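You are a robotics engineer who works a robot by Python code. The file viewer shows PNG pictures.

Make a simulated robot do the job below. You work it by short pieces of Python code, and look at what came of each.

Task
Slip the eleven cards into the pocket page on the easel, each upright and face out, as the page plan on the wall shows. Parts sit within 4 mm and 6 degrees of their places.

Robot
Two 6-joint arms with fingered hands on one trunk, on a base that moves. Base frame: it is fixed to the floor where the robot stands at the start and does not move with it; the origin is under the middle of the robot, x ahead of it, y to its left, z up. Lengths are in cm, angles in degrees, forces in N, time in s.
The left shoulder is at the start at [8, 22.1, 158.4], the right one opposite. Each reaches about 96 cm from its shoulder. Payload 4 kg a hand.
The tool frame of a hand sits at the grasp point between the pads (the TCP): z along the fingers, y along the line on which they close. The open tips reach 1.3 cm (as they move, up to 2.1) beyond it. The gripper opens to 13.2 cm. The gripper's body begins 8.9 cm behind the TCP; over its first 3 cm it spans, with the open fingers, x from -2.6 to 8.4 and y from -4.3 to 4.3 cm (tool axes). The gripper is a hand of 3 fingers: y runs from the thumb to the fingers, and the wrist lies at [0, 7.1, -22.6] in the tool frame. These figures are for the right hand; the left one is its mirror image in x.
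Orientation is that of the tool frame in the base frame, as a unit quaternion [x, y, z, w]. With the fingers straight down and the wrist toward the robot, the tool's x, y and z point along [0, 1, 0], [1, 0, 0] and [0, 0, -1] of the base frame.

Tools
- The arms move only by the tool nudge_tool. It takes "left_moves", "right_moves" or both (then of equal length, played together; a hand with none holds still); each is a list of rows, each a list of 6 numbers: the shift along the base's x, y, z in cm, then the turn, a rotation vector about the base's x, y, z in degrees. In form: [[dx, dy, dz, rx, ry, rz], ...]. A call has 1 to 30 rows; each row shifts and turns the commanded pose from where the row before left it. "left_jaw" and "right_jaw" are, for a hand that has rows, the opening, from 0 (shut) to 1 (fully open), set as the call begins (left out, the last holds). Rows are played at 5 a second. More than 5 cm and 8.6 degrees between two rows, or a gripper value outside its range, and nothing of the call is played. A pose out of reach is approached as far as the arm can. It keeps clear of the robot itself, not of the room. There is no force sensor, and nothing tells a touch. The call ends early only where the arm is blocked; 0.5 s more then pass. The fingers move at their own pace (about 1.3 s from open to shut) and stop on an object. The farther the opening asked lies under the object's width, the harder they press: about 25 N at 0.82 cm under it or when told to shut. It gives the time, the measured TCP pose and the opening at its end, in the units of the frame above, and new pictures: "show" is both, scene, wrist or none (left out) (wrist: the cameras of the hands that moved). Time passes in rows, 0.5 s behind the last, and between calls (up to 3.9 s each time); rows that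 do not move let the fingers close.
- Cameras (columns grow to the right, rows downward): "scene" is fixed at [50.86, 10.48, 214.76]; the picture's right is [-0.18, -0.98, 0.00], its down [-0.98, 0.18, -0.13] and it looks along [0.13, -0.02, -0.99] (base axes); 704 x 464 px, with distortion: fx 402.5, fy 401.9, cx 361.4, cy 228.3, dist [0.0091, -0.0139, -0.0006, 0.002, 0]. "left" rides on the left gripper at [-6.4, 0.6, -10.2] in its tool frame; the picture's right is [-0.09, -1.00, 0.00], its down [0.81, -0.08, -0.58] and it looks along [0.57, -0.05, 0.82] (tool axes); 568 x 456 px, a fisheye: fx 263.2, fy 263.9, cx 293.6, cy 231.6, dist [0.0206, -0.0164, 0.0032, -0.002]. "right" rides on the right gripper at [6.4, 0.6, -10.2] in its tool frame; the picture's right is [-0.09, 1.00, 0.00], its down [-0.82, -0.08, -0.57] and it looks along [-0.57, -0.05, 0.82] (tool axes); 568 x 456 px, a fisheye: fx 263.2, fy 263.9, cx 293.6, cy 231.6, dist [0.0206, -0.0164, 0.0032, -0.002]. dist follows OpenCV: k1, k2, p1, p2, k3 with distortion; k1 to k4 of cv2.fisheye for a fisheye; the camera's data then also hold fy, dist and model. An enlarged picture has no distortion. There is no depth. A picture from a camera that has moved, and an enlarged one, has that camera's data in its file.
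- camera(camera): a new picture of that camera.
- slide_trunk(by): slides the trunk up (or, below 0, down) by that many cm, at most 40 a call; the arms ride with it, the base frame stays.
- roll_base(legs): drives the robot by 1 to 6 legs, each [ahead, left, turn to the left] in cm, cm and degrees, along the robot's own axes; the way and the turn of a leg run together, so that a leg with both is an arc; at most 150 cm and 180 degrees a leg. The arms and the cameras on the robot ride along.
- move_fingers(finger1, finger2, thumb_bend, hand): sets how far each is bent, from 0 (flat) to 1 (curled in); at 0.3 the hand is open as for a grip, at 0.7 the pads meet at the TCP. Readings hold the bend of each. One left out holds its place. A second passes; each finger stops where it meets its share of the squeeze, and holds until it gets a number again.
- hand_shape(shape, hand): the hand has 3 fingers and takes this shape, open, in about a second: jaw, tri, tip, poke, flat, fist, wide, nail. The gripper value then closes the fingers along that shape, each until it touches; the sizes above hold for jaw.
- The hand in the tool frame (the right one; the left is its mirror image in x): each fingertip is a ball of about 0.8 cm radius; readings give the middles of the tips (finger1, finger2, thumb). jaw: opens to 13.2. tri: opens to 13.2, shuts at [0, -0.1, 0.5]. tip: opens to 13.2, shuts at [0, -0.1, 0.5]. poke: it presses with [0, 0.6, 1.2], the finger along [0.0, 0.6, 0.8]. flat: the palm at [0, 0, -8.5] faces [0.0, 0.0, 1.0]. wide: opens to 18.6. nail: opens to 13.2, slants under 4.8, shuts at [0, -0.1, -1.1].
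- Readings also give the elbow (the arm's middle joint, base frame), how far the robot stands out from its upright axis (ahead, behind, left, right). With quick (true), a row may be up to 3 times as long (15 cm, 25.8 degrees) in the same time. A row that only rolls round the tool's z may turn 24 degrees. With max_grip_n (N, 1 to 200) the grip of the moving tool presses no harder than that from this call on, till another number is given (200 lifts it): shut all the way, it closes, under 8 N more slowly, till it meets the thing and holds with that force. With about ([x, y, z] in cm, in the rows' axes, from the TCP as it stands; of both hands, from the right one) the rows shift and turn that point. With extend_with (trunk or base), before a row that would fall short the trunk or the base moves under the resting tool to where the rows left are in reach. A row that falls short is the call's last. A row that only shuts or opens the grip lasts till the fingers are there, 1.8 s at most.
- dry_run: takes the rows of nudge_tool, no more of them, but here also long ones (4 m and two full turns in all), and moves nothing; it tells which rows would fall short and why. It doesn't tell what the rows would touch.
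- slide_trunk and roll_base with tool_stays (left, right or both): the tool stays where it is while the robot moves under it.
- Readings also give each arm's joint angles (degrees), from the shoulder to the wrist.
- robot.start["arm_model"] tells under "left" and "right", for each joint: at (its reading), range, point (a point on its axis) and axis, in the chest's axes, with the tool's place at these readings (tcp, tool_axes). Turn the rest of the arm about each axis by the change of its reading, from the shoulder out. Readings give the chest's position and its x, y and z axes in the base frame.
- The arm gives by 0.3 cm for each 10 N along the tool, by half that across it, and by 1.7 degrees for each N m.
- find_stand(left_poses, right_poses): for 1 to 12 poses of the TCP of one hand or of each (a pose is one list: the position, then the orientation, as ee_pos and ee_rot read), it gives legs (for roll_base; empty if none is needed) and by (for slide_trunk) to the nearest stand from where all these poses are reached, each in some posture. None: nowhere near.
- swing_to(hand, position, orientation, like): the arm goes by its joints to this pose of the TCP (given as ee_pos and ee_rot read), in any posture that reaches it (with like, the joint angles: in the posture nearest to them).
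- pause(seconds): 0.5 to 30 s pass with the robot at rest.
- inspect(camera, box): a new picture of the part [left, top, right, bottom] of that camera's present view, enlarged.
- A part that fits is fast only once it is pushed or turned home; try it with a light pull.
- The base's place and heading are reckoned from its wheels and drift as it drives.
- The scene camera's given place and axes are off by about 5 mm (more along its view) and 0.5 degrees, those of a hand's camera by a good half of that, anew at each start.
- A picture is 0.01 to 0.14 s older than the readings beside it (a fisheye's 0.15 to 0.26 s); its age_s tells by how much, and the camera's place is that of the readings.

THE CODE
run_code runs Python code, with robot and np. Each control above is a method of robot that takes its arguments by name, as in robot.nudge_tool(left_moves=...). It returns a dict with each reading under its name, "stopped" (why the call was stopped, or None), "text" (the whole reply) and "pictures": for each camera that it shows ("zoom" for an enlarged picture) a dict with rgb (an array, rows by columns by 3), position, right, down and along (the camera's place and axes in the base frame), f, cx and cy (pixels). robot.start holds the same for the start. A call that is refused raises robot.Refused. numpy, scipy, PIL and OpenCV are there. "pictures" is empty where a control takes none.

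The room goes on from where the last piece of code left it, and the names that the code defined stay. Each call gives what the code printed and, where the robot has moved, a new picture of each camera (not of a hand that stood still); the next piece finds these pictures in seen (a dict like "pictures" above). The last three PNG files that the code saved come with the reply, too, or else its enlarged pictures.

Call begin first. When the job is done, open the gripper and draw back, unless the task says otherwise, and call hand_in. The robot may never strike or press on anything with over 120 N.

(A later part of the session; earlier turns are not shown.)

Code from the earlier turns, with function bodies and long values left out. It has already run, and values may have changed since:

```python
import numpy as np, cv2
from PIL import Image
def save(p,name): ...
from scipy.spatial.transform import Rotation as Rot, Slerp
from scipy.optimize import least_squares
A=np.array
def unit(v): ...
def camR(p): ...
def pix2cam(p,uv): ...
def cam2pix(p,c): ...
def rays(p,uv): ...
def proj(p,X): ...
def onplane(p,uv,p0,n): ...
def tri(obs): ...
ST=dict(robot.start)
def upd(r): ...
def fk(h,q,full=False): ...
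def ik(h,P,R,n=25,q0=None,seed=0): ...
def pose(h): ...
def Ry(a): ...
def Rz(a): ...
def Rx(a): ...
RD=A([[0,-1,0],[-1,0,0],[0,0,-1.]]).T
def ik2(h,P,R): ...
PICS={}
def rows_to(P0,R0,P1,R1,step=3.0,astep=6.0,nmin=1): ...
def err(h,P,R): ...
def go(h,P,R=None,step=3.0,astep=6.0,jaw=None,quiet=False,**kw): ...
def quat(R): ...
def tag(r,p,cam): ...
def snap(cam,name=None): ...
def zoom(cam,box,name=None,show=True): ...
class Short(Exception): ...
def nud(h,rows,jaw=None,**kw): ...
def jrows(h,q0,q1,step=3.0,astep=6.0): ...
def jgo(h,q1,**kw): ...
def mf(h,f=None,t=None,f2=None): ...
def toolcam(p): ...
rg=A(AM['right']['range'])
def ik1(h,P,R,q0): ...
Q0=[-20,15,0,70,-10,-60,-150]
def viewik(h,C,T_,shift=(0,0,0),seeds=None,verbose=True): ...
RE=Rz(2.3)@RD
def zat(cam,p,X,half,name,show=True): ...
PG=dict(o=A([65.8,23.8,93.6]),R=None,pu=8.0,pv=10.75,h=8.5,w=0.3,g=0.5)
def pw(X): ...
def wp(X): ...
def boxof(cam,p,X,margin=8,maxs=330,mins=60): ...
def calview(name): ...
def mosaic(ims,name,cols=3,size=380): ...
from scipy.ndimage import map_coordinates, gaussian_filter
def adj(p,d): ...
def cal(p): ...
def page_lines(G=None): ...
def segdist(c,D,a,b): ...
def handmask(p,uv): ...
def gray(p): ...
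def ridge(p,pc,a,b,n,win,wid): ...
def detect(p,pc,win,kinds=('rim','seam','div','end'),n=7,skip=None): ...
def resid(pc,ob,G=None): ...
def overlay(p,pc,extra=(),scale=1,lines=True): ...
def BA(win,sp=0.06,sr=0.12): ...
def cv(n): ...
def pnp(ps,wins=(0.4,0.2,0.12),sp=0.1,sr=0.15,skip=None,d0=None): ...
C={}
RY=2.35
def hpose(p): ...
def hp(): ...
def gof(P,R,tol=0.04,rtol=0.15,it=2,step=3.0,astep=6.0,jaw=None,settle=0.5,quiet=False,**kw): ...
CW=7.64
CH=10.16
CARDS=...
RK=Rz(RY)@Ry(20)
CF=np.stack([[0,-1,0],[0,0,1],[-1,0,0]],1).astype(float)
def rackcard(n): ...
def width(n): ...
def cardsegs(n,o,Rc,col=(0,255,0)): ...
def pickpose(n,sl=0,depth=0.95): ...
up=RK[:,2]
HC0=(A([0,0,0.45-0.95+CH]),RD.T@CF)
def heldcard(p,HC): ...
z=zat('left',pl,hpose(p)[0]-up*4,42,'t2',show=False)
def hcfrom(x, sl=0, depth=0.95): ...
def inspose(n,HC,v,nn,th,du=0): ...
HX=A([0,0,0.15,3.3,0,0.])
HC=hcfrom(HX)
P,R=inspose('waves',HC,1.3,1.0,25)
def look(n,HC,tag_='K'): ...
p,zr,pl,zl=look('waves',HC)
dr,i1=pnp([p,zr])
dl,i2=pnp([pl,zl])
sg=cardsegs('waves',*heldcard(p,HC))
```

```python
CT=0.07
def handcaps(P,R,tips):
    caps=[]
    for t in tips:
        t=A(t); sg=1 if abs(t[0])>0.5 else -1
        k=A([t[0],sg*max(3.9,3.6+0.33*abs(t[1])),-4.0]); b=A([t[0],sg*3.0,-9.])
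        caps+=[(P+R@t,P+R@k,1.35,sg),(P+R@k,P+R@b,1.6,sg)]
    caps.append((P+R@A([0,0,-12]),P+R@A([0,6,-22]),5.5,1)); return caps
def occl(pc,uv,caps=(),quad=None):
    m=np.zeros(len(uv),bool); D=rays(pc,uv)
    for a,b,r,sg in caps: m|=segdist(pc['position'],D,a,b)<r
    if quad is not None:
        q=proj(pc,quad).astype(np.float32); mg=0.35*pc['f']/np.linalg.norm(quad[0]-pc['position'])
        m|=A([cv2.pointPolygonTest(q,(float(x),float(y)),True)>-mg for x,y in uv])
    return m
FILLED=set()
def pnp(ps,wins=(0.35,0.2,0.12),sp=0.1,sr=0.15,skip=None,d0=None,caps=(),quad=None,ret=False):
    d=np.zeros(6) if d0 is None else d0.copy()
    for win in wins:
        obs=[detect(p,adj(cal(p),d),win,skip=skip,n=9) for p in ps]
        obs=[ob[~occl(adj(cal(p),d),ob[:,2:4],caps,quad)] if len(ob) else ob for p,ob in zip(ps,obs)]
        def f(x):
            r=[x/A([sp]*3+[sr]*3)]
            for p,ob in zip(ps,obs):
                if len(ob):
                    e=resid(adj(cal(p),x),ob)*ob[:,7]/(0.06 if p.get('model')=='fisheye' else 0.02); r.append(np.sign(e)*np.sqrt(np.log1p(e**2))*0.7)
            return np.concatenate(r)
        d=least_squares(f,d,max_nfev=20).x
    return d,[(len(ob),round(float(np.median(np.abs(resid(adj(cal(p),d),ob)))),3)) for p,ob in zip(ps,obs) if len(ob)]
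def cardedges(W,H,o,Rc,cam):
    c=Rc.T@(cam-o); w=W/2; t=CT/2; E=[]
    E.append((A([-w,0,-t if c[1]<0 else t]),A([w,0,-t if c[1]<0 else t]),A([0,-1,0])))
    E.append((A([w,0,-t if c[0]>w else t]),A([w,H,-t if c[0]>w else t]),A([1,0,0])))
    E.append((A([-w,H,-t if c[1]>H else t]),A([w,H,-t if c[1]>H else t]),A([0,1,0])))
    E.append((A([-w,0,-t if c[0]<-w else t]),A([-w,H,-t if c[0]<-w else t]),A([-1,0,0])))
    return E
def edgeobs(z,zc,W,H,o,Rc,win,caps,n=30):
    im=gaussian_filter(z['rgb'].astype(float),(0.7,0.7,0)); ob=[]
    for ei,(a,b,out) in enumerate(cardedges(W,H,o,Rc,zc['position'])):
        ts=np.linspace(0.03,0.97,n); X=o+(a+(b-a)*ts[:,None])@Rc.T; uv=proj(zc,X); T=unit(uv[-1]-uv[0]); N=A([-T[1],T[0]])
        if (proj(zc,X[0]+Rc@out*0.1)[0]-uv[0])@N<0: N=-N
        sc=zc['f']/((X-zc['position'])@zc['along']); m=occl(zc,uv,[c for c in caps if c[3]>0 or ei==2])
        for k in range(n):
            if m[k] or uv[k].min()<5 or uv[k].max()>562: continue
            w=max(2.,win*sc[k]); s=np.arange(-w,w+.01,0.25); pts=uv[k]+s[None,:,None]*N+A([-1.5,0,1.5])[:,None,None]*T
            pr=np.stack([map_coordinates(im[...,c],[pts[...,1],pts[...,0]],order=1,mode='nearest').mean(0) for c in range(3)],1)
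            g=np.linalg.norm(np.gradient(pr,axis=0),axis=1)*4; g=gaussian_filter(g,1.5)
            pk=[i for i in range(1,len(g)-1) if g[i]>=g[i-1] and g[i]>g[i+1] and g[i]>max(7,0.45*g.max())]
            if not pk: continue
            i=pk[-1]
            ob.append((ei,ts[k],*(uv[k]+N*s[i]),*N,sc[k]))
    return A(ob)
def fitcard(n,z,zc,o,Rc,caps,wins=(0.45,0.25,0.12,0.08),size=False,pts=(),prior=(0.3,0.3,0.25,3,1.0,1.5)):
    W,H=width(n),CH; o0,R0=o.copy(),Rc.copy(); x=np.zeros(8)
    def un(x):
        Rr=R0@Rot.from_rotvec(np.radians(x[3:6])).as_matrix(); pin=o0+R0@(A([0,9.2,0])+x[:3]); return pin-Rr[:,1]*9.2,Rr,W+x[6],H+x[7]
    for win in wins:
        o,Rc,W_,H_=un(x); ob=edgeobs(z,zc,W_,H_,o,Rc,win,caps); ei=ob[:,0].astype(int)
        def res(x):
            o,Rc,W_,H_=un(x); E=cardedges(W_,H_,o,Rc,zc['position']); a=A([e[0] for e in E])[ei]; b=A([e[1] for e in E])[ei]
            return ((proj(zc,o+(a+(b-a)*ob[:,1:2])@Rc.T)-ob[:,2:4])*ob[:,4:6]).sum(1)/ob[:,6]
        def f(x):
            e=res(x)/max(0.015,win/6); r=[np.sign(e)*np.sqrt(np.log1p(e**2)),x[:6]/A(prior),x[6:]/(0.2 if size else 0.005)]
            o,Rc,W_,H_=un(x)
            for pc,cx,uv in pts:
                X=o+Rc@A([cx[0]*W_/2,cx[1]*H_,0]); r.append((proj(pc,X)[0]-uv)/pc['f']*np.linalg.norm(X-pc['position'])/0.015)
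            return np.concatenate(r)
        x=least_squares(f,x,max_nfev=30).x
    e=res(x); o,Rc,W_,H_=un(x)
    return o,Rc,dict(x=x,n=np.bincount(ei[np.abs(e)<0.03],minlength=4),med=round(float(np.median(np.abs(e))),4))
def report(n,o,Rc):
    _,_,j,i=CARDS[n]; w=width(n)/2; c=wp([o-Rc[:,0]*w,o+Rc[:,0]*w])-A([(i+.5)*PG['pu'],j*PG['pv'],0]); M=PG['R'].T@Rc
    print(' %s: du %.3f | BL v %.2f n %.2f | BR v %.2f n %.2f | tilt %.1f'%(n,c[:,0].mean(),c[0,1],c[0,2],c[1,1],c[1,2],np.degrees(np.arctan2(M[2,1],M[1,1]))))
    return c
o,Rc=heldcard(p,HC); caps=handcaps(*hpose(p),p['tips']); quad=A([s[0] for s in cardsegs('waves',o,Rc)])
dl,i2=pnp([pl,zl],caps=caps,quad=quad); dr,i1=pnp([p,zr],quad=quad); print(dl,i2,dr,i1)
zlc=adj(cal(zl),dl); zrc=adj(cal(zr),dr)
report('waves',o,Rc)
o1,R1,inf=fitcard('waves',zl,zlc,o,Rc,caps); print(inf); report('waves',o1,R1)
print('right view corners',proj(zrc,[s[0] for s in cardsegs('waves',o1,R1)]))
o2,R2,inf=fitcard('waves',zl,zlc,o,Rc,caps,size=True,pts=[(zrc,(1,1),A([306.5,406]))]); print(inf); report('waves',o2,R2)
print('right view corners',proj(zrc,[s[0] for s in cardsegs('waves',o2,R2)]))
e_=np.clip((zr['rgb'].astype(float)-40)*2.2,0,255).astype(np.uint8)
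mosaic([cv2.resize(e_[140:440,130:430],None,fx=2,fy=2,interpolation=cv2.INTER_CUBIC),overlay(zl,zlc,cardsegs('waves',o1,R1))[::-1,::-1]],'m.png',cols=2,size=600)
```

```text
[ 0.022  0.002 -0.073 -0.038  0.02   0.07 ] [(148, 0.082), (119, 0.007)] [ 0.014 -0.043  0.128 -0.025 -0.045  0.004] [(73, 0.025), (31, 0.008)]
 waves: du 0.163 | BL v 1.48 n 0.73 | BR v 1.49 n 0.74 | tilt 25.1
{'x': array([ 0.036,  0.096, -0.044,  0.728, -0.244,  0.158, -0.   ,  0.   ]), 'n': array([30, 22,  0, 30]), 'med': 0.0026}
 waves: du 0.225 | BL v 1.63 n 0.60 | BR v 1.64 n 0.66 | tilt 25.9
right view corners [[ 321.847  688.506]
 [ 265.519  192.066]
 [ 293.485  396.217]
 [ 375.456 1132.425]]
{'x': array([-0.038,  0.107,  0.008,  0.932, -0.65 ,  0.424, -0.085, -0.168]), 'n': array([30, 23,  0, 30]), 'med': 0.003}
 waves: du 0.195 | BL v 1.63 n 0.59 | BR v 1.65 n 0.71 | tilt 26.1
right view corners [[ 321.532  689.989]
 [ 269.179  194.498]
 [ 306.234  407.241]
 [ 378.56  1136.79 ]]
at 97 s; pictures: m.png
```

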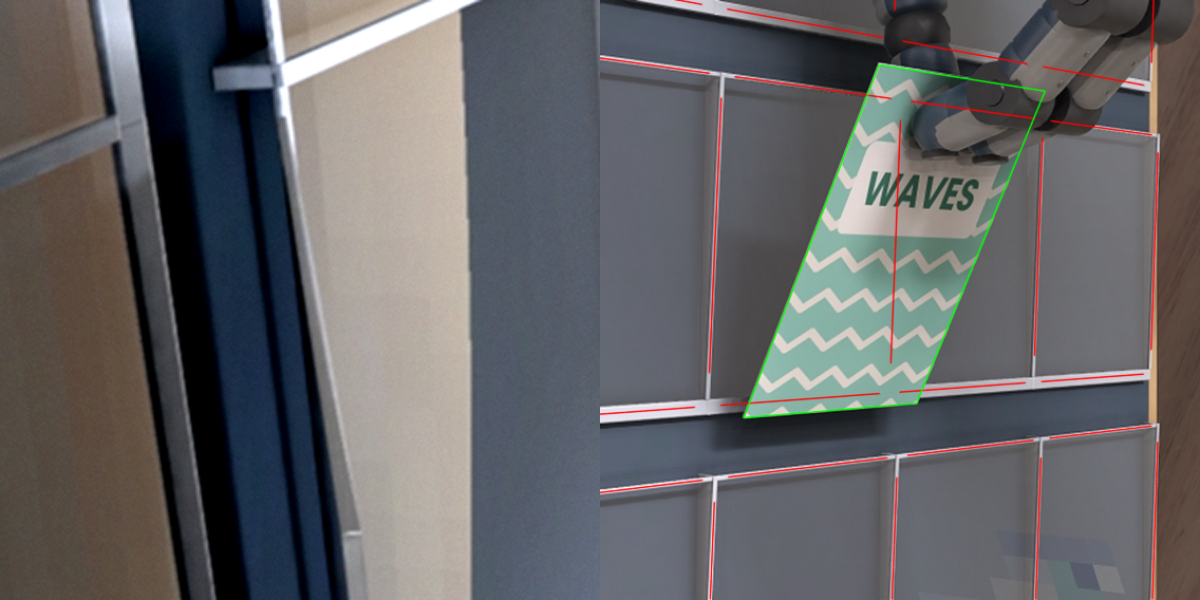

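```python
def edgeobs(z,zc,W,H,o,Rc,win,caps,n=30):
    im=gaussian_filter(z['rgb'].astype(float),(0.7,0.7,0)); ob=[]
    cp=[(a,b,r*0.78,sg) for a,b,r,sg in caps if sg>0]
    for ei,(a,b,out) in enumerate(cardedges(W,H,o,Rc,zc['position'])):
        ts=np.linspace(0.03,0.97,n); X=o+(a+(b-a)*ts[:,None])@Rc.T; uv=proj(zc,X); T=unit(uv[-1]-uv[0]); N=A([-T[1],T[0]])
        if (proj(zc,X[0]+Rc@out*0.1)[0]-uv[0])@N<0: N=-N
        sc=zc['f']/((X-zc['position'])@zc['along']); m=occl(zc,uv,cp)
        for k in range(n):
            if m[k] or uv[k].min()<5 or uv[k].max()>562: continue
            w=max(2.,win*sc[k]); s=np.arange(-w,w+.01,0.25); pts=uv[k]+s[None,:,None]*N+A([-1.5,0,1.5])[:,None,None]*T
            pr=np.stack([map_coordinates(im[...,c],[pts[...,1],pts[...,0]],order=1,mode='nearest').mean(0) for c in range(3)],1)
            g=np.linalg.norm(np.gradient(pr,axis=0),axis=1)*4; g=gaussian_filter(g,1.5)
            pk=[i for i in range(1,len(g)-1) if g[i]>=g[i-1] and g[i]>g[i+1] and g[i]>max(7,0.45*g.max())]
            if not pk: continue
            i=pk[-1]
            ob.append((ei,ts[k],*(uv[k]+N*s[i]),*N,sc[k]))
    return A(ob)
pts=[(zrc,(1,1),A([306.5,406])),(zrc,(1,0),A([272.5,198.5]))]
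for kw in(dict(),dict(size=True,pts=pts),dict(size=True,pts=pts[:1])):
    o2,R2,inf=fitcard('waves',zl,zlc,o,Rc,caps,**kw); print(inf); report('waves',o2,R2)
    print('right view corners',proj(zrc,[o2+R2@A([(CW+inf['x'][6])/2,y,0]) for y in(0,CH+inf['x'][7])]))
```

```text
{'x': array([-0.096,  0.165,  0.05 ,  0.652, -0.089,  0.048, -0.   ,  0.   ]), 'n': array([30, 22,  9, 30]), 'med': 0.0023}
 waves: du 0.075 | BL v 1.65 n 0.74 | BR v 1.66 n 0.77 | tilt 25.8
right view corners [[273.855 204.07 ]
 [307.139 415.834]]
{'x': array([-0.046,  0.141,  0.02 ,  0.693, -0.18 ,  0.076,  0.005,  0.017]), 'n': array([30, 21,  9, 30]), 'med': 0.0029}
 waves: du 0.130 | BL v 1.65 n 0.69 | BR v 1.65 n 0.73 | tilt 25.8
right view corners [[271.097 199.434]
 [303.104 408.553]]
{'x': array([-0.015,  0.107, -0.002,  0.87 , -0.454,  0.274, -0.04 ,  0.052]), 'n': array([30, 22,  9, 30]), 'med': 0.0023}
 waves: du 0.193 | BL v 1.64 n 0.61 | BR v 1.65 n 0.70 | tilt 26.0
right view corners [[268.394 196.231]
 [303.098 408.513]]
at 97 s; pictures: none, as the robot has not moved
```

```python
CW=7.63
o2,R2,inf=fitcard('waves',zl,zlc,o,Rc,caps,pts=pts); report('waves',o2,R2)
Ph,Rh=hpose(p); LP=9.2
pin=o2+R2[:,1]*LP
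def pinch_target(n,v,th,du=0):
    _,_,j,i=CARDS[n]; return pw([(i+.5)*PG['pu']+du,j*PG['pv']+v+LP*np.cos(np.radians(th)),-0.52+LP*np.sin(np.radians(th))])[0]
def knuckle(P_,R_): return wp(P_+R_@A([0,-4.1,-4.1]))[0]
def rel(dP,dR,about,step=0.5,astep=2.0,settle=0.5,P_=None):
    P_=pose('right')[0] if P_ is None else P_
    rows=rows_to(np.zeros(3),np.eye(3),dP,dR,step,astep)
    nud('right',rows,about=(about-P_).tolist()); upd(robot.pause(seconds=settle))
Rt=PG['R']@Rx(28); dR=Rt@R2.T; dP=pinch_target('waves',0.6,24)-pin
print(dP,np.degrees(Rot.from_matrix(dR).as_rotvec()),'knuckle',knuckle(pin+dP+dR@(Ph-pin),dR@Rh))
# first down and square, then in to the page
d1=dP+PG['R'][:,2]*0.9
rel(d1,dR,pin); rel(dP-d1,np.eye(3),pin,step=0.3)
HC=(Rh.T@(o2-Ph),Rh.T@R2)
def measure(n,HC,th=None,name='m.png',wins=(0.45,0.25,0.12,0.08),skip=None):
    global p,zr,pl,zl,zrc,zlc,caps
    p,zr,pl,zl=look(n,HC); o,Rc=heldcard(p,HC)
    if th is not None:
        pin=o+Rc[:,1]*LP; M=PG['R'].T@Rc; Rc=Rc@Rx(th-np.degrees(np.arctan2(M[2,1],M[1,1]))); o=pin-Rc[:,1]*LP
    caps=handcaps(*hpose(p),p['tips']); quad=A([s[0] for s in cardsegs(n,o,Rc)])
    dl,i2=pnp([zl],caps=caps,quad=quad,skip=skip); dr,i1=pnp([p,zr],quad=quad,skip=skip); print(' pnp L',dl,i2,'R',dr,i1)
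    zlc=adj(cal(zl),dl); zrc=adj(cal(zr),dr)
    o1,R1,inf=fitcard(n,zl,zlc,o,Rc,caps,wins=wins); print(' ',inf); report(n,o1,R1); print(' knuckle',knuckle(*hpose(p)))
    cr=proj(zrc,o1+R1[:,0]*width(n)/2)[0]; x0,y0=np.clip(cr-[140,110],0,284).astype(int)
    e_=zr['rgb'][y0:y0+284,x0:x0+284].astype(float); lo,hi=np.percentile(e_,[1,99.5]); e_=np.clip((e_-lo)*255/(hi-lo),0,255).astype(np.uint8)
    e_=cv2.resize(e_,None,fx=2,fy=2,interpolation=cv2.INTER_CUBIC); c=((cr-[x0,y0]+.5)*2-.5).astype(int); cv2.circle(e_,(int(c[0]),int(c[1])),9,(0,255,0),1,cv2.LINE_AA)
    print(' crop',x0,y0,'corner at',c)
    im=zl['rgb'].copy()
    for s in cardsegs(n,o1,R1):
        c=proj(zlc,s[0])[0]; cv2.circle(im,(int(round(c[0])),int(round(c[1]))),6,(0,255,0),1,cv2.LINE_AA)
    mosaic([e_,im[::-1,::-1]],name,cols=2,size=568)
    return o1,R1
o1,R1=measure('waves',HC,th=24)
```

```text
waves: du 0.130 | BL v 1.65 n 0.69 | BR v 1.65 n 0.74 | tilt 25.8
[ 0.957  0.147 -1.477] [ 0.225 -2.203  0.344] knuckle [12.077 14.778  1.122]
 pnp L [0.    0.012 0.005 0.007 0.023 0.016] [(102, 0.003)] R [ 0.014 -0.044  0.102  0.031 -0.194 -0.041] [(68, 0.022), (36, 0.013)]
  {'x': array([ 0.012, -0.012, -0.098, -0.41 ,  0.427, -0.346, -0.   ,  0.   ]), 'n': array([30, 22, 10, 30]), 'med': 0.0035}
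 waves: du 0.031 | BL v 0.66 n -0.44 | BR v 0.68 n -0.51 | tilt 23.6
 knuckle [12.071 14.834  1.166]
 crop 180 85 corner at [280 221]
at 100 s; pictures: scene, right, m.png
```

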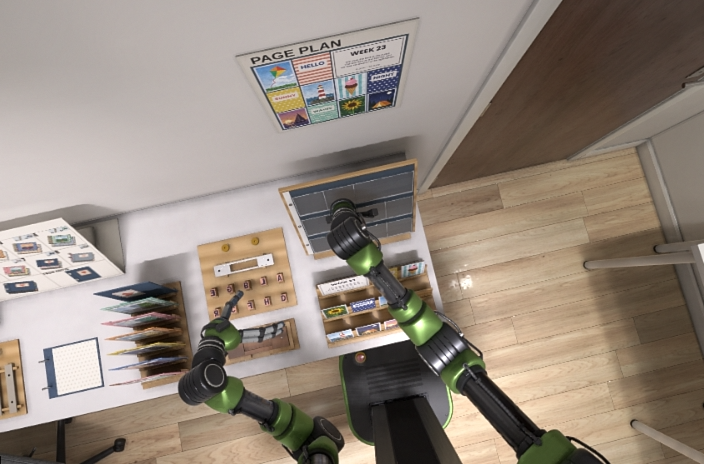

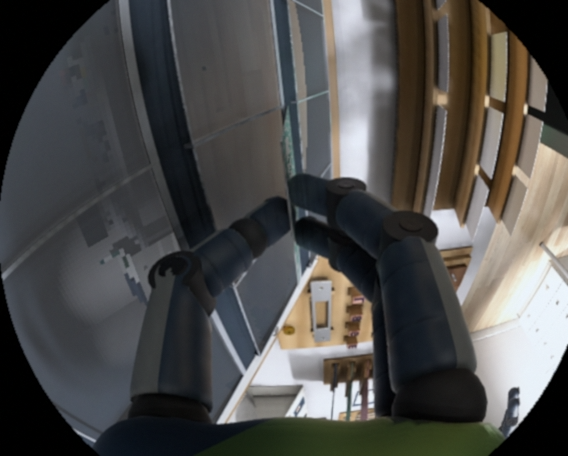

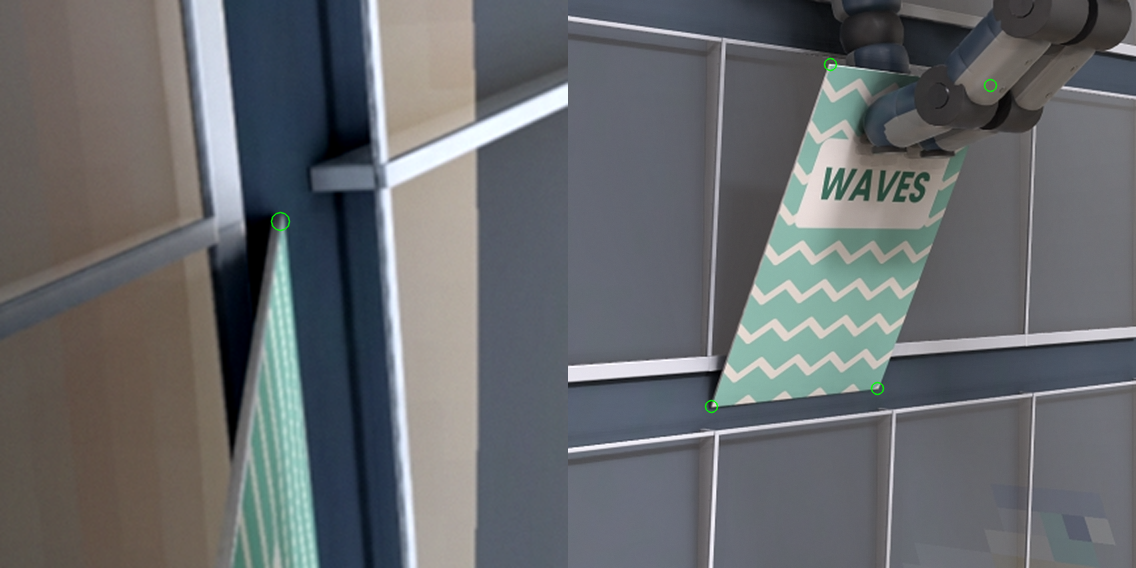

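```python
U,V,N=PG['R'].T
def mv(*ds,n=1,settle=0.5):
    rows=[]
    for d in ds: rows+=[np.r_[A(d)/n,0,0,0].tolist()]*n
    nud('right',rows); upd(robot.pause(seconds=settle))
def hcof(o,Rc): Ph,Rh=hpose(p); return (Rh.T@(o-Ph),Rh.T@Rc)
HC=hcof(o1,R1)
mv(-0.06*U-0.3*V,-0.6*V,-0.55*V,n=3)
o1,R1=measure('waves',HC,wins=(0.25,0.12,0.08))
```

```text
pnp L [-0.    -0.003  0.013  0.001  0.026  0.019] [(82, 0.005)] R [-0.123 -0.069  0.067  0.004 -0.171 -0.012] [(64, 0.021), (26, 0.01)]
  {'x': array([ 0.027,  0.03 , -0.113, -0.018, -0.348, -0.1  , -0.   , -0.   ]), 'n': array([29, 23, 11, 29]), 'med': 0.0025}
 waves: du -0.025 | BL v -0.87 n -0.47 | BR v -0.87 n -0.50 | tilt 23.7
 knuckle [11.994 13.219  1.277]
 crop 143 85 corner at [281 221]
at 103 s; pictures: scene, right, m.png
```

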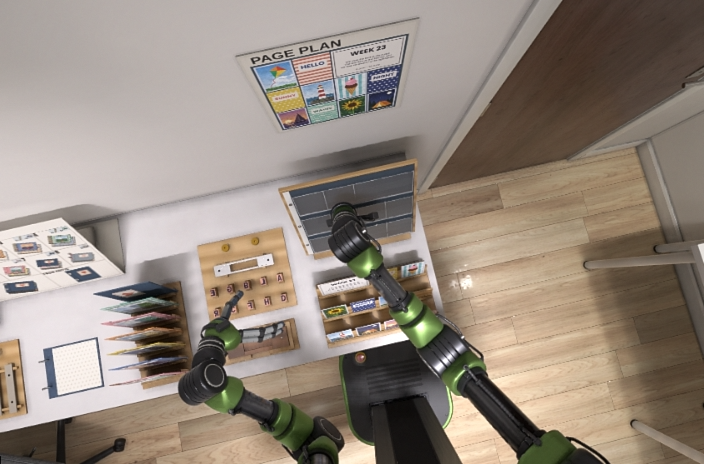

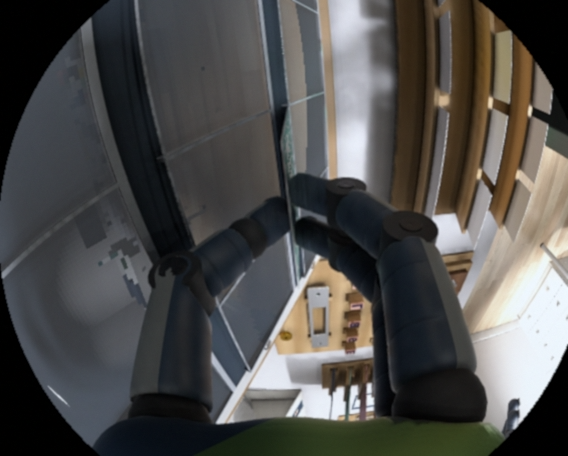

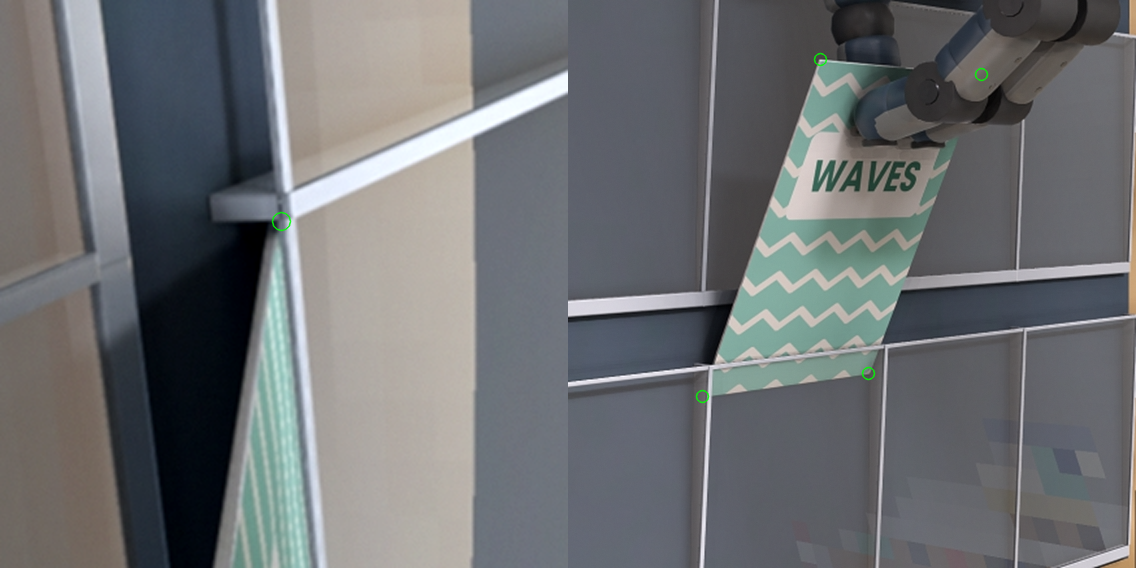

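```python
mf('right',0.63,0.685); print(ST['right_bend'],ST['right_fingertips'])
def pk(n,cam='left',name=None,m=8):
    _,_,j,i=CARDS[n]; w=width(n)/2+0.5; uc=(i+.5)*PG['pu']
    X=pw([[uc+a,j*PG['pv']+b,c] for a in(-w,w) for b,c in((-9.3,0),(11,3))])
    pl=snap(cam); b=A(boxof(cam,cal(pl),X,margin=m,mins=90)); c=(b[:2]+b[2:])/2; s=(b[2:]-b[:2]).max()/2
    return zoom(cam,[*(c-s),*(c+s)],name,show=False)
za=pk('waves')
ax=-hp()[1][:,2]
mv(ax*0.7,ax*0.8,ax*1.0,ax*1.0,n=2,settle=1.0)
zb=pk('waves')
mosaic([za['rgb'][::-1,::-1],zb['rgb'][::-1,::-1]],'m.png',cols=2,size=568)
```

```text
[0.63, 0.63, 0.68] [[1.26, 1.86, 0.52], [-1.26, 1.9, 0.52], [-0.08, -1.27, 0.41]]
at 107 s; pictures: scene, right, m.png
```

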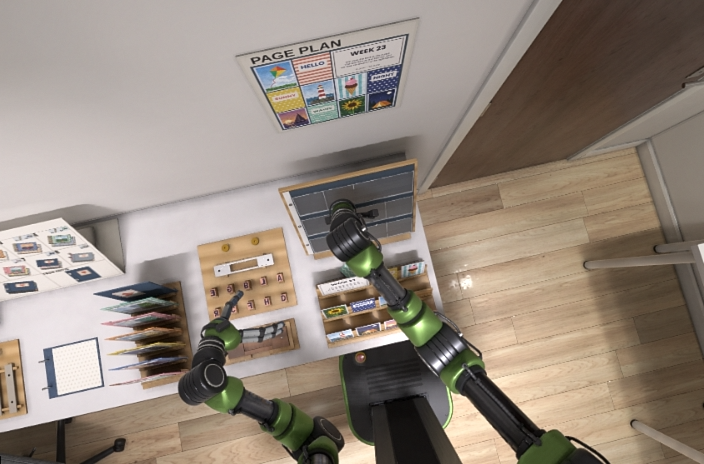

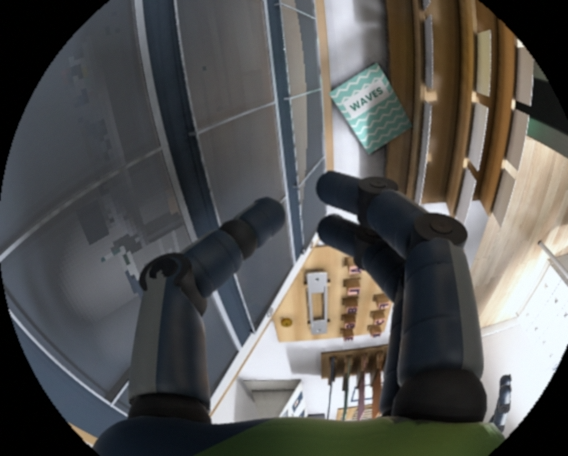

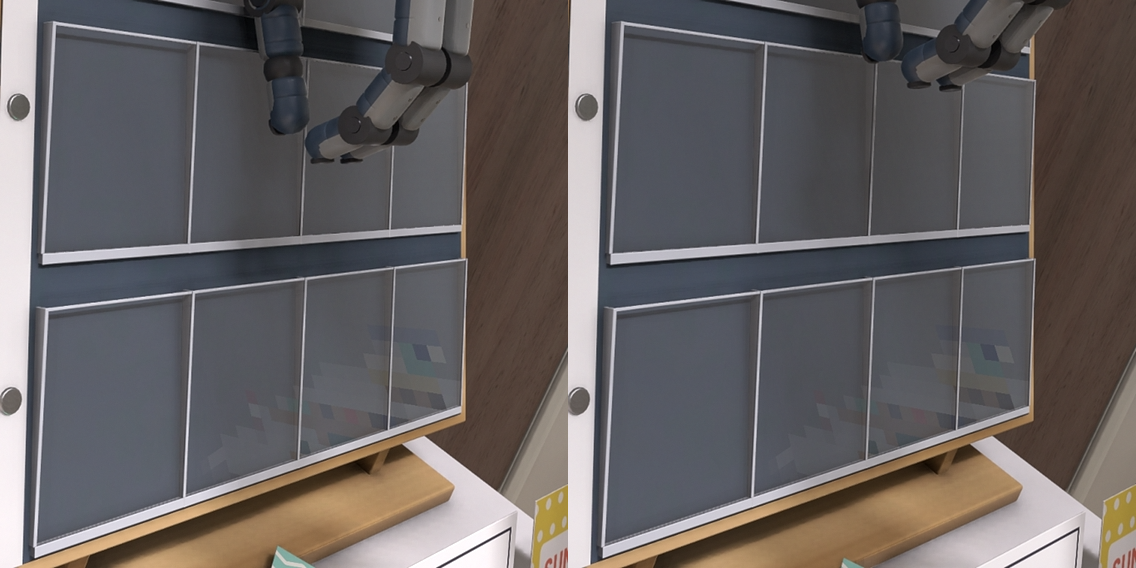

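```python
zoom('right',[315,45,435,165],'F1',show=False)
gof(A([60,4,110.]),RE,it=1,jaw=0.3)
p=snap('right','F2'); zat('right',p,[58,11,81],60,'F2z',show=False)
pl=snap('left','F3'); zat('left',pl,[58,11,82],50,'F3z',show=False)
gof(A([52,-8,110.]),RE,it=1)
zoom('scene',[320,235,410,305],'F4',show=False)
mosaic([PICS[k]['rgb'] for k in('F1','F2z','F3z','F4')],'m.png',cols=2,size=568)
```

```text
at [ 60.026   4.052 110.111] err [0.026 0.052 0.111] [-0.038 -0.107  0.077] q [-27.0, 24.6, 0.0, 105.1, -15.6, -92.0, -161.2] w 3.9
at [ 51.911  -8.102 110.105] err [-0.089 -0.102  0.105] [-0.002 -0.047  0.023] q [-15.5, 9.6, 0.0, 127.8, -8.6, -97.8, -171.0] w 3.9
at 112 s; pictures: scene, right, m.png
```

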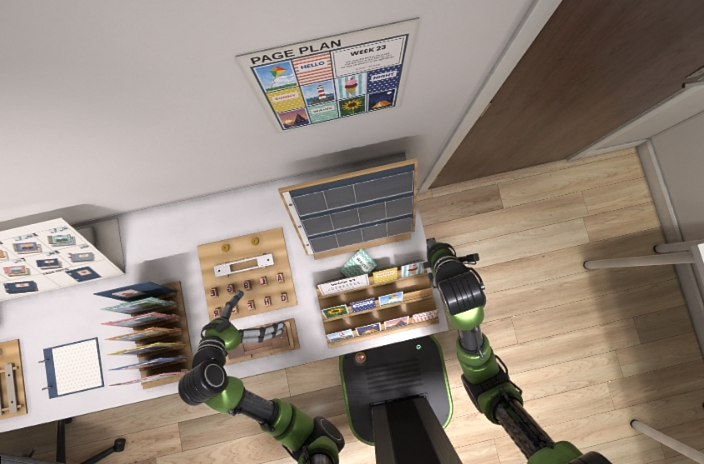

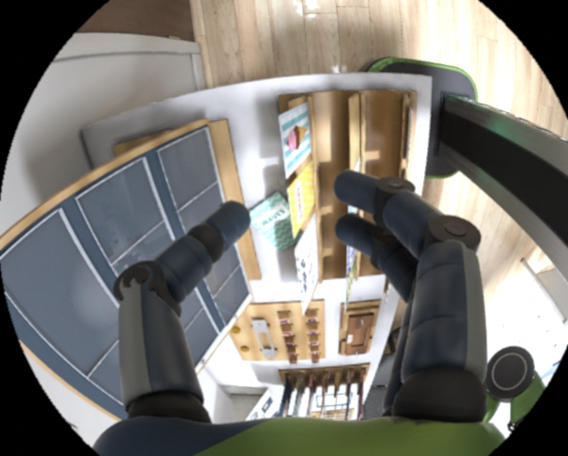

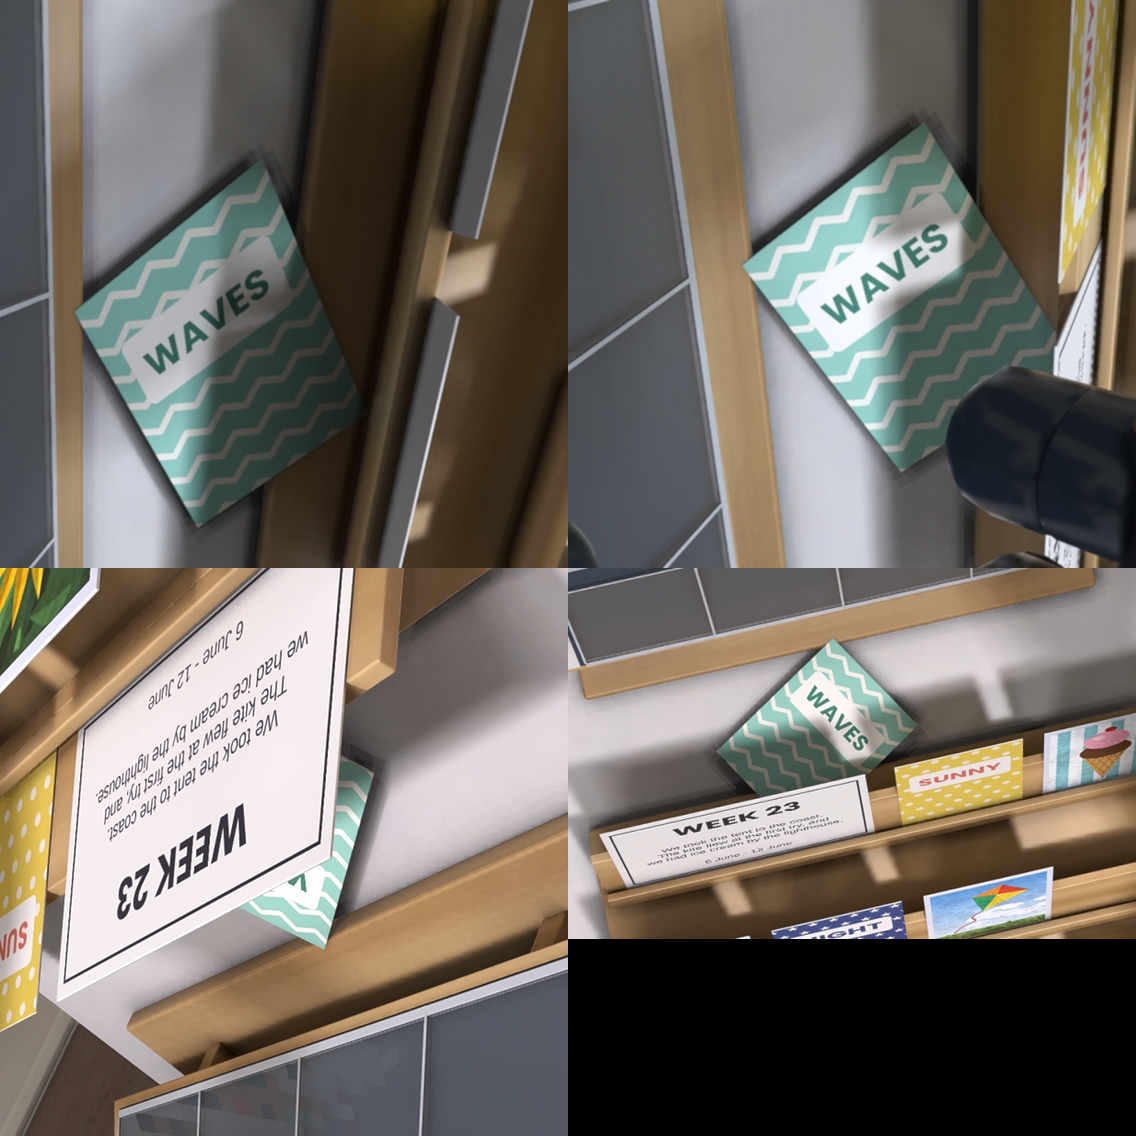

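```python
for k,o in {'TL':[(cal(PICS['F1']),[76,314]),(cal(PICS['F2z']),[743-568,265]),(cal(PICS['F3z']),[325,948-568])],
 'TR':[(cal(PICS['F1']),[258,159]),(cal(PICS['F2z']),[921-568,123])],'BL':[(cal(PICS['F1']),[198,527]),(cal(PICS['F2z']),[901-568,471]),(cal(PICS['F3z']),[374,770-568])]}.items():
    C['fall'+k],e_=tri(o); print(k,C['fall'+k],e_)
def pick(n,sl=0,depth=0.95,force=4):
    P,R=pickpose(n,sl,depth); P=P+RK[:,0]*0.08
    q,ok=ik1('right',P,R,Q0); assert ok and np.all(q>=rg[:,0]-1e-6) and np.all(q<=rg[:,1]+1e-6),q
    gof(P+up*7,R,it=1,jaw=0.15,quiet=True); gof(P+up*2.5,R,it=1,quiet=True); gof(P,R,it=1,step=0.8)
    nud('right',[[0]*6]*8,jaw=0.0,max_grip_n=force); upd(robot.pause(seconds=1.0))
    print(ST['right_fingertips'],ST['right_bend'])
def lift():
    nud('right',[np.r_[up*0.6,0,0,0].tolist()]*4+[np.r_[up*1.5,0,0,0].tolist()]*7); upd(robot.pause(seconds=0.5))
pick('hello')
z=zoom('right',[205,60,385,260],'t',show=False)
lift(); print(ST['right_fingertips'],ST['right_bend'])
p=snap('right'); z2=zoom('right',[225,90,365,240],'t',show=False)
HC=hcfrom(A([0,0.1,0.15,4,0,0.]))
mosaic([z['rgb'],overlay(z2,cal(z2),cardsegs('hello',*heldcard(p,HC)),lines=False)],'m.png',cols=2,size=568)
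```

```text
TL [61.339  9.083 81.243] [0.073 0.058 0.029]
TR [55.221  4.761 81.316] [0.016 0.016]
BL [55.673 17.468 81.07 ] [0.045 0.05  0.011]
at [37.986 -6.513 90.523] err [-0.004 -0.115 -0.09 ] [-0.115 -0.227  0.15 ] q [-22.1, -10.2, 0.0, 115.8, -6.8, -86.3, -161.2] w 1.9
[[1.12, 0.7, 0.65], [-1.24, 0.64, 0.5], [0.03, -0.8, 0.42]] [0.7, 0.71, 0.7]
[[1.12, 0.7, 0.65], [-1.16, 0.58, 0.55], [0.03, -0.8, 0.42]] [0.7, 0.7, 0.7]
at 125 s; pictures: scene, right, m.png
```

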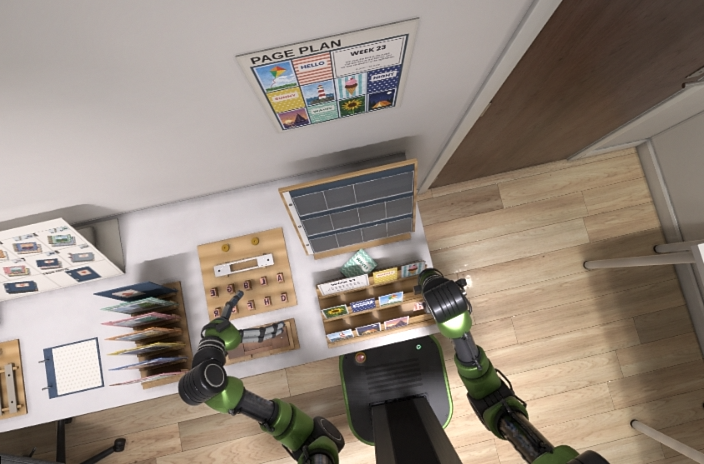

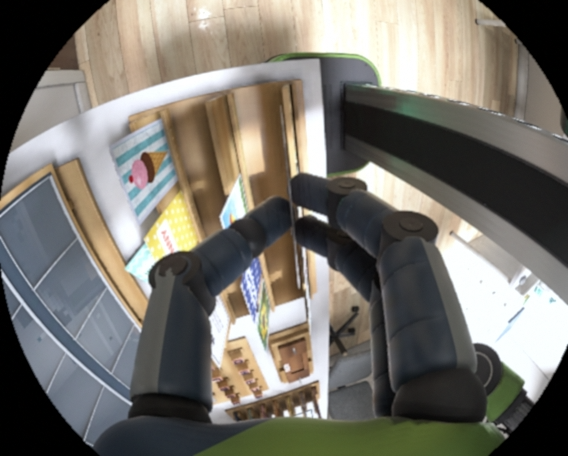

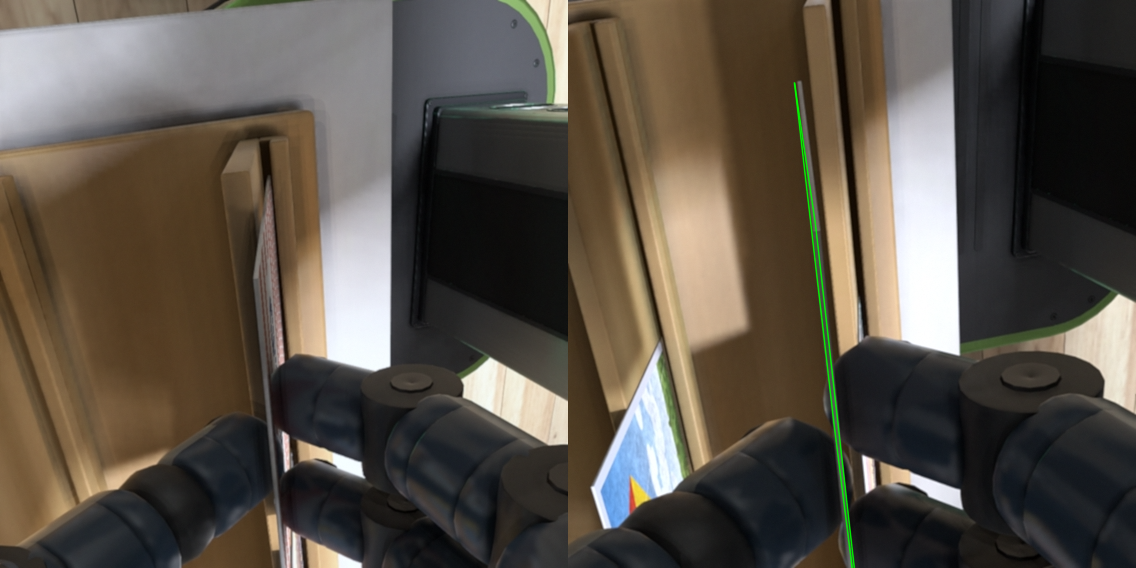

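```python
def hover(n,HC,th=28,v=1.4,nn=1.0):
    P,R=inspose(n,HC,v,nn,th); q,ok=ik1('right',P,R,Q0); assert ok and np.all(q>=rg[:,0]-1e-6) and np.all(q<=rg[:,1]+1e-6),q
    p0,r0=hp(); mid=A([min(max(p0[0],55),P[0]-8),(p0[1]+P[1])/2,max(P[2]+1,106)])
    rows=rows_to(p0,r0,mid,R,3.0,4.0)+rows_to(mid,R,P+N*2.5,R,3.0,4.0)+rows_to(P+N*2.5,R,P,R,0.7,4.0)
    nud('right',rows); upd(robot.pause(seconds=0.5)); print(' q',ST['right_joint angles'],'err',hp()[0]-P)
hover('hello',HC)
o1,R1=measure('hello',HC)
```

```text
clock: 126.9
left_ee_pos: [47.79, 38.47, 108.15]
left_ee_rot: [0.873, -0.314, 0.275, 0.252]
left_gripper_width: 13.2
left_shape: jaw
left_bend: [0.3, 0.3, 0.3]
left_fingertips: [[-1.22, 7.38, 0.53], [1.24, 7.43, 0.47], [0.05, -7.53, 0.41]]
left_joint angles: [40.1, -0.2, 0.0, 127.2, 28.1, -91.8, -145.1]
left_elbow: [12.5, 28.61, 108.73]
right_ee_pos: [49.27, -1.21, 114.6]
right_ee_rot: [0.72, -0.689, -0.057, 0.059]
right_gripper_width: 0.0
right_shape: jaw
right_bend: [0.7, 0.7, 0.7]
right_fingertips: [[1.12, 0.7, 0.65], [-1.16, 0.58, 0.55], [0.03, -0.8, 0.42]]
right_joint angles: [-25.0, 20.1, 0.0, 124.4, -12.3, -115.3, -165.6]
right_elbow: [24.96, -11.23, 112.51]
right hand out of reach, approached as far as the arm can: row 6 (row 6: joint 5 at its end (1 is at the shoulder); short by 1.9 cm and 1.0 degrees)
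right joints allow a turn about the tool's z of: [0.0, -10.0]
trunk travel left (down, up): [-71.6, 12.4]
robot x, y, heading: [1.91, 4.08, -0.1]
stands out: [54.1, 29.0, 49.0, 31.5]
chest position: [2.35, 4.1, 146.31]
chest axes: [[1.0, -0.0003, -0.0018], [0.0003, 1.0, -0.0007], [0.0018, 0.0007, 1.0]]
Traceback (most recent call last):
  File "code39", line 7, in <module>
    hover('hello',HC)
    ~~~~~^^^^^^^^^^^^
  File "code39", line 6, in hover
    nud('right',rows); upd(robot.pause(seconds=0.5)); print(' q',ST['right_joint angles'],'err',hp()[0]-P)
    ~~~^^^^^^^^^^^^^^
  File "code8", line 10, in nud
    print(r['text']); raise Short()
                      ^^^^^^^^^^^^^
Short
at 127 s; pictures: scene, right
```

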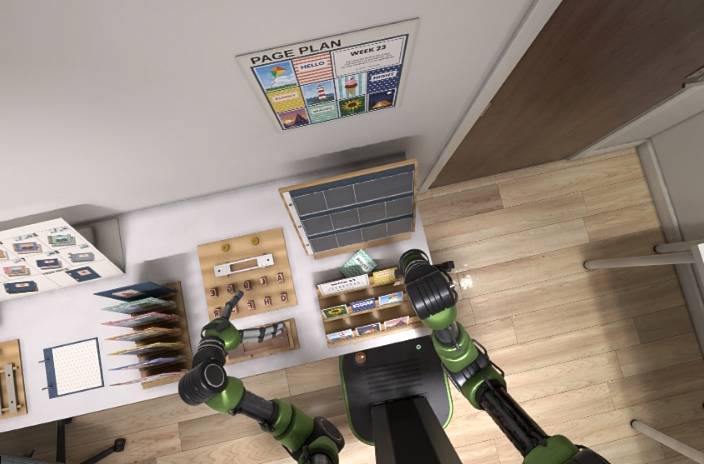

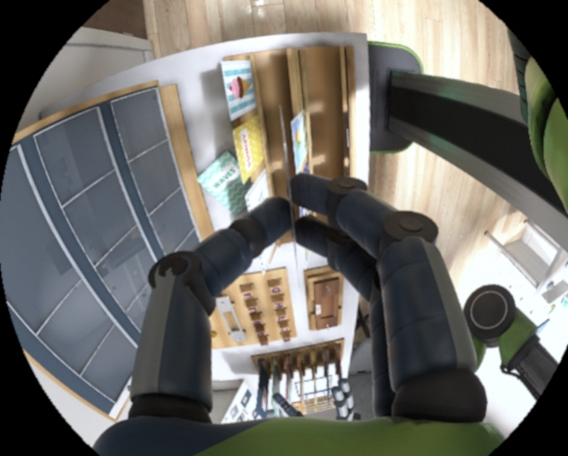

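```python
def path(wps,run=True,margin=1.5,settle=0.5,jaw=None,**kw):
    p0,r0=hp(); rows=[]; q=A(ST['right_joint angles']); P_,R_=p0.copy(),r0.copy(); lo=[]
    for w in wps:
        rows+=rows_to(p0,r0,A(w[0],float),w[1],w[2] if len(w)>2 else 3.0,4.0); p0,r0=A(w[0],float),w[1]
    for r in rows:
        P_=P_+A(r[:3]); R_=Rot.from_rotvec(np.radians(r[3:])).as_matrix()@R_
        q,ok=ik1('right',P_,R_,q); m=np.minimum(q-rg[:,0],rg[:,1]-q)[[0,1,3,4,5,6]].min() if ok else -99; lo.append(m)
        if m<margin and m<=lo[0]-0.3 or not ok: print('bad',P_,np.round(q),ok); raise Short()
    if run:
        nud('right',rows,jaw,**kw); upd(robot.pause(seconds=settle))
    return min(lo)
def hover(n,HC,th=28,v=1.4,nn=1.0):
    P,R=inspose(n,HC,v,nn,th); p0,r0=hp(); Rm=Rz(RY)@Ry(-8)@Rz(-RY)@R
    mid=A([P[0]-9,(p0[1]+3*P[1])/4,max(P[2]-3,106)])
    m=path([(mid,Rm),(P+N*2.5,R),(P,R,0.7)]); print(' margin',round(m,1),'q',ST['right_joint angles'],'err',hp()[0]-P)
hover('hello',HC)
o1,R1=measure('hello',HC)
```

```text
margin 2.3 q [-27.6, 60.7, 0.0, 63.3, -15.5, -87.7, -159.3] err [ 0.086 -0.094 -0.139]
 pnp L [ 0.054 -0.025  0.014 -0.018  0.064 -0.094] [(36, 0.001)] R [-0.048  0.011  0.013  0.043  0.001  0.076] [(78, 0.064), (45, 0.004)]
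  {'x': array([-0.593,  0.058,  0.174,  0.016, -3.38 ,  0.539,  0.001,  0.   ]), 'n': array([29, 21,  9,  9]), 'med': 0.0042}
 hello: du -0.413 | BL v 1.34 n 0.86 | BR v 1.19 n 1.28 | tilt 27.8
 knuckle [12.146 36.865  3.102]
 crop 170 122 corner at [280 220]
at 131 s; pictures: scene, right, m.png
```

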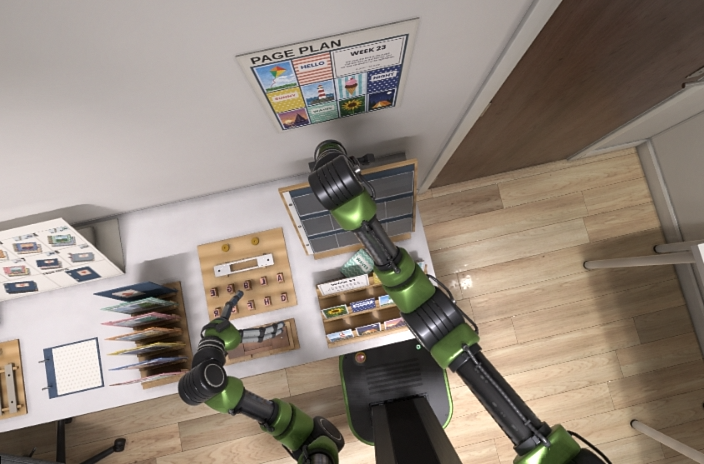

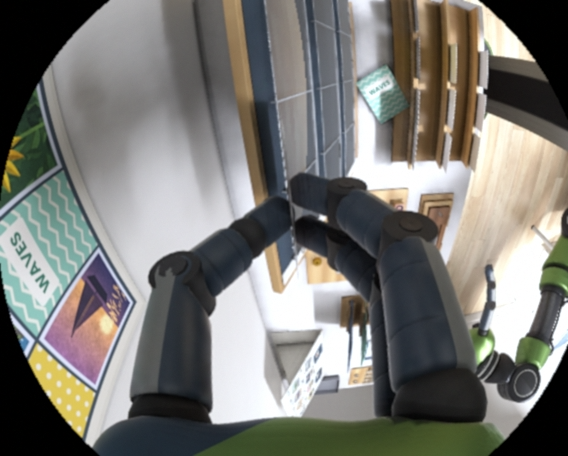

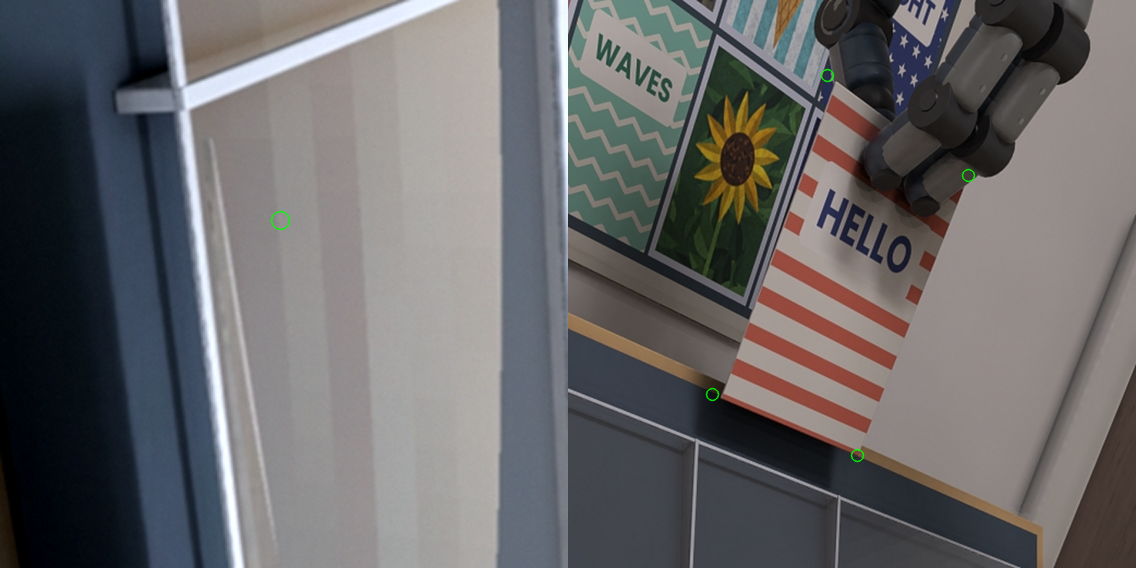

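```python
def Lpt(cx,x,y): return (zlc,cx,A([567-(x-568),567-y],float))
def Rpt(cx,x,y,x0,y0): return (zrc,cx,A([x0+(x+.5)/2-.5,y0+(y+.5)/2-.5]))
def fitpts(n,o0,R0,pts):
    def un(x):
        Rr=R0@Rot.from_rotvec(np.radians(x[3:6])).as_matrix(); pin=o0+R0@(A([0,9.2,0])+x[:3]); return pin-Rr[:,1]*9.2,Rr
    def f(x):
        o,Rc=un(x); r=[x/A([0.3,0.3,0.25,5,1.0,1.5])]
        for pc,cx,uv in pts:
            X=o+Rc@A([cx[0]*width(n)/2,cx[1]*CH,0]); r.append((proj(pc,X)[0]-uv)/pc['f']*((X-pc['position'])@pc['along'])/0.03)
        return np.concatenate(r)
    s=least_squares(f,np.zeros(6)); print(' x',s.x,'res cm',s.fun[6:]*0.03); return un(s.x)
pts=[Rpt((1,0),211,139,170,122),Rpt((1,1),275,556,170,122)]
o1,R1=fitpts('hello',*heldcard(p,HC),pts+[Lpt((-1,0),722,398),Lpt((1,0),859,451),Lpt((-1,1),837,81)]); report('hello',o1,R1)
o1,R1,inf=fitcard('hello',zl,zlc,o1,R1,caps,wins=(0.1,0.07),pts=pts); print(inf); report('hello',o1,R1)
```

```text
x [-0.018  0.147 -0.079  0.076 -0.74   0.653] res cm [-0.026 -0.031  0.005  0.056 -0.028  0.062  0.007 -0.09  -0.003  0.006]
 hello: du 0.181 | BL v 1.45 n 0.82 | BR v 1.49 n 0.94 | tilt 27.9
{'x': array([-0.028, -0.076, -0.035, -0.267,  0.08 , -0.093, -0.   , -0.002]), 'n': array([30, 22,  0, 27]), 'med': 0.0064}
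 hello: du 0.138 | BL v 1.38 n 0.80 | BR v 1.41 n 0.90 | tilt 27.6
at 131 s; pictures: none, as the robot has not moved
```

```python
def touch(n,o1,R1,v=0.6,th=24,thf=28):
    global HC
    Ph,Rh=hpose(p); pin=o1+R1[:,1]*LP; HC=hcof(o1,R1)
    dR=PG['R']@Rx(thf)@R1.T; dP=pinch_target(n,v,th)-pin
    print(' move',dP,np.degrees(Rot.from_matrix(dR).as_rotvec()),'knuckle',knuckle(pin+dP+dR@(Ph-pin),dR@Rh))
    d1=dP+N*(0.5+LP*(np.sin(np.radians(thf))-np.sin(np.radians(th))))
    rows=rows_to(np.zeros(3),np.eye(3),d1,dR,0.5,2.0)+rows_to(np.zeros(3),np.eye(3),dP-d1,np.eye(3),0.3,2.0)
    nud('right',rows,about=(pin-Ph).tolist()); upd(robot.pause(seconds=0.5))
touch('hello',o1,R1)
o1,R1=measure('hello',HC,th=24,wins=(0.2,0.12,0.08))
```

```text
move [ 1.487  0.115 -1.294] [ 0.519 -0.34   0.612] knuckle [12.086 36.335  1.24 ]
 pnp L [ 0.054 -0.025  0.012 -0.017  0.061 -0.093] [(43, 0.001)] R [-0.107 -0.044 -0.008 -0.023 -0.036  0.089] [(63, 0.055), (29, 0.008)]
  {'x': array([-0.04 , -0.074, -0.035,  1.507, -1.033,  0.615,  0.   , -0.   ]), 'n': array([15, 26,  8, 29]), 'med': 0.0089}
 hello: du 0.116 | BL v 0.71 n -0.74 | BR v 0.74 n -0.56 | tilt 25.5
 knuckle [12.104 36.417  1.404]
 crop 177 82 corner at [281 221]
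at 133 s; pictures: scene, right, m.png
```

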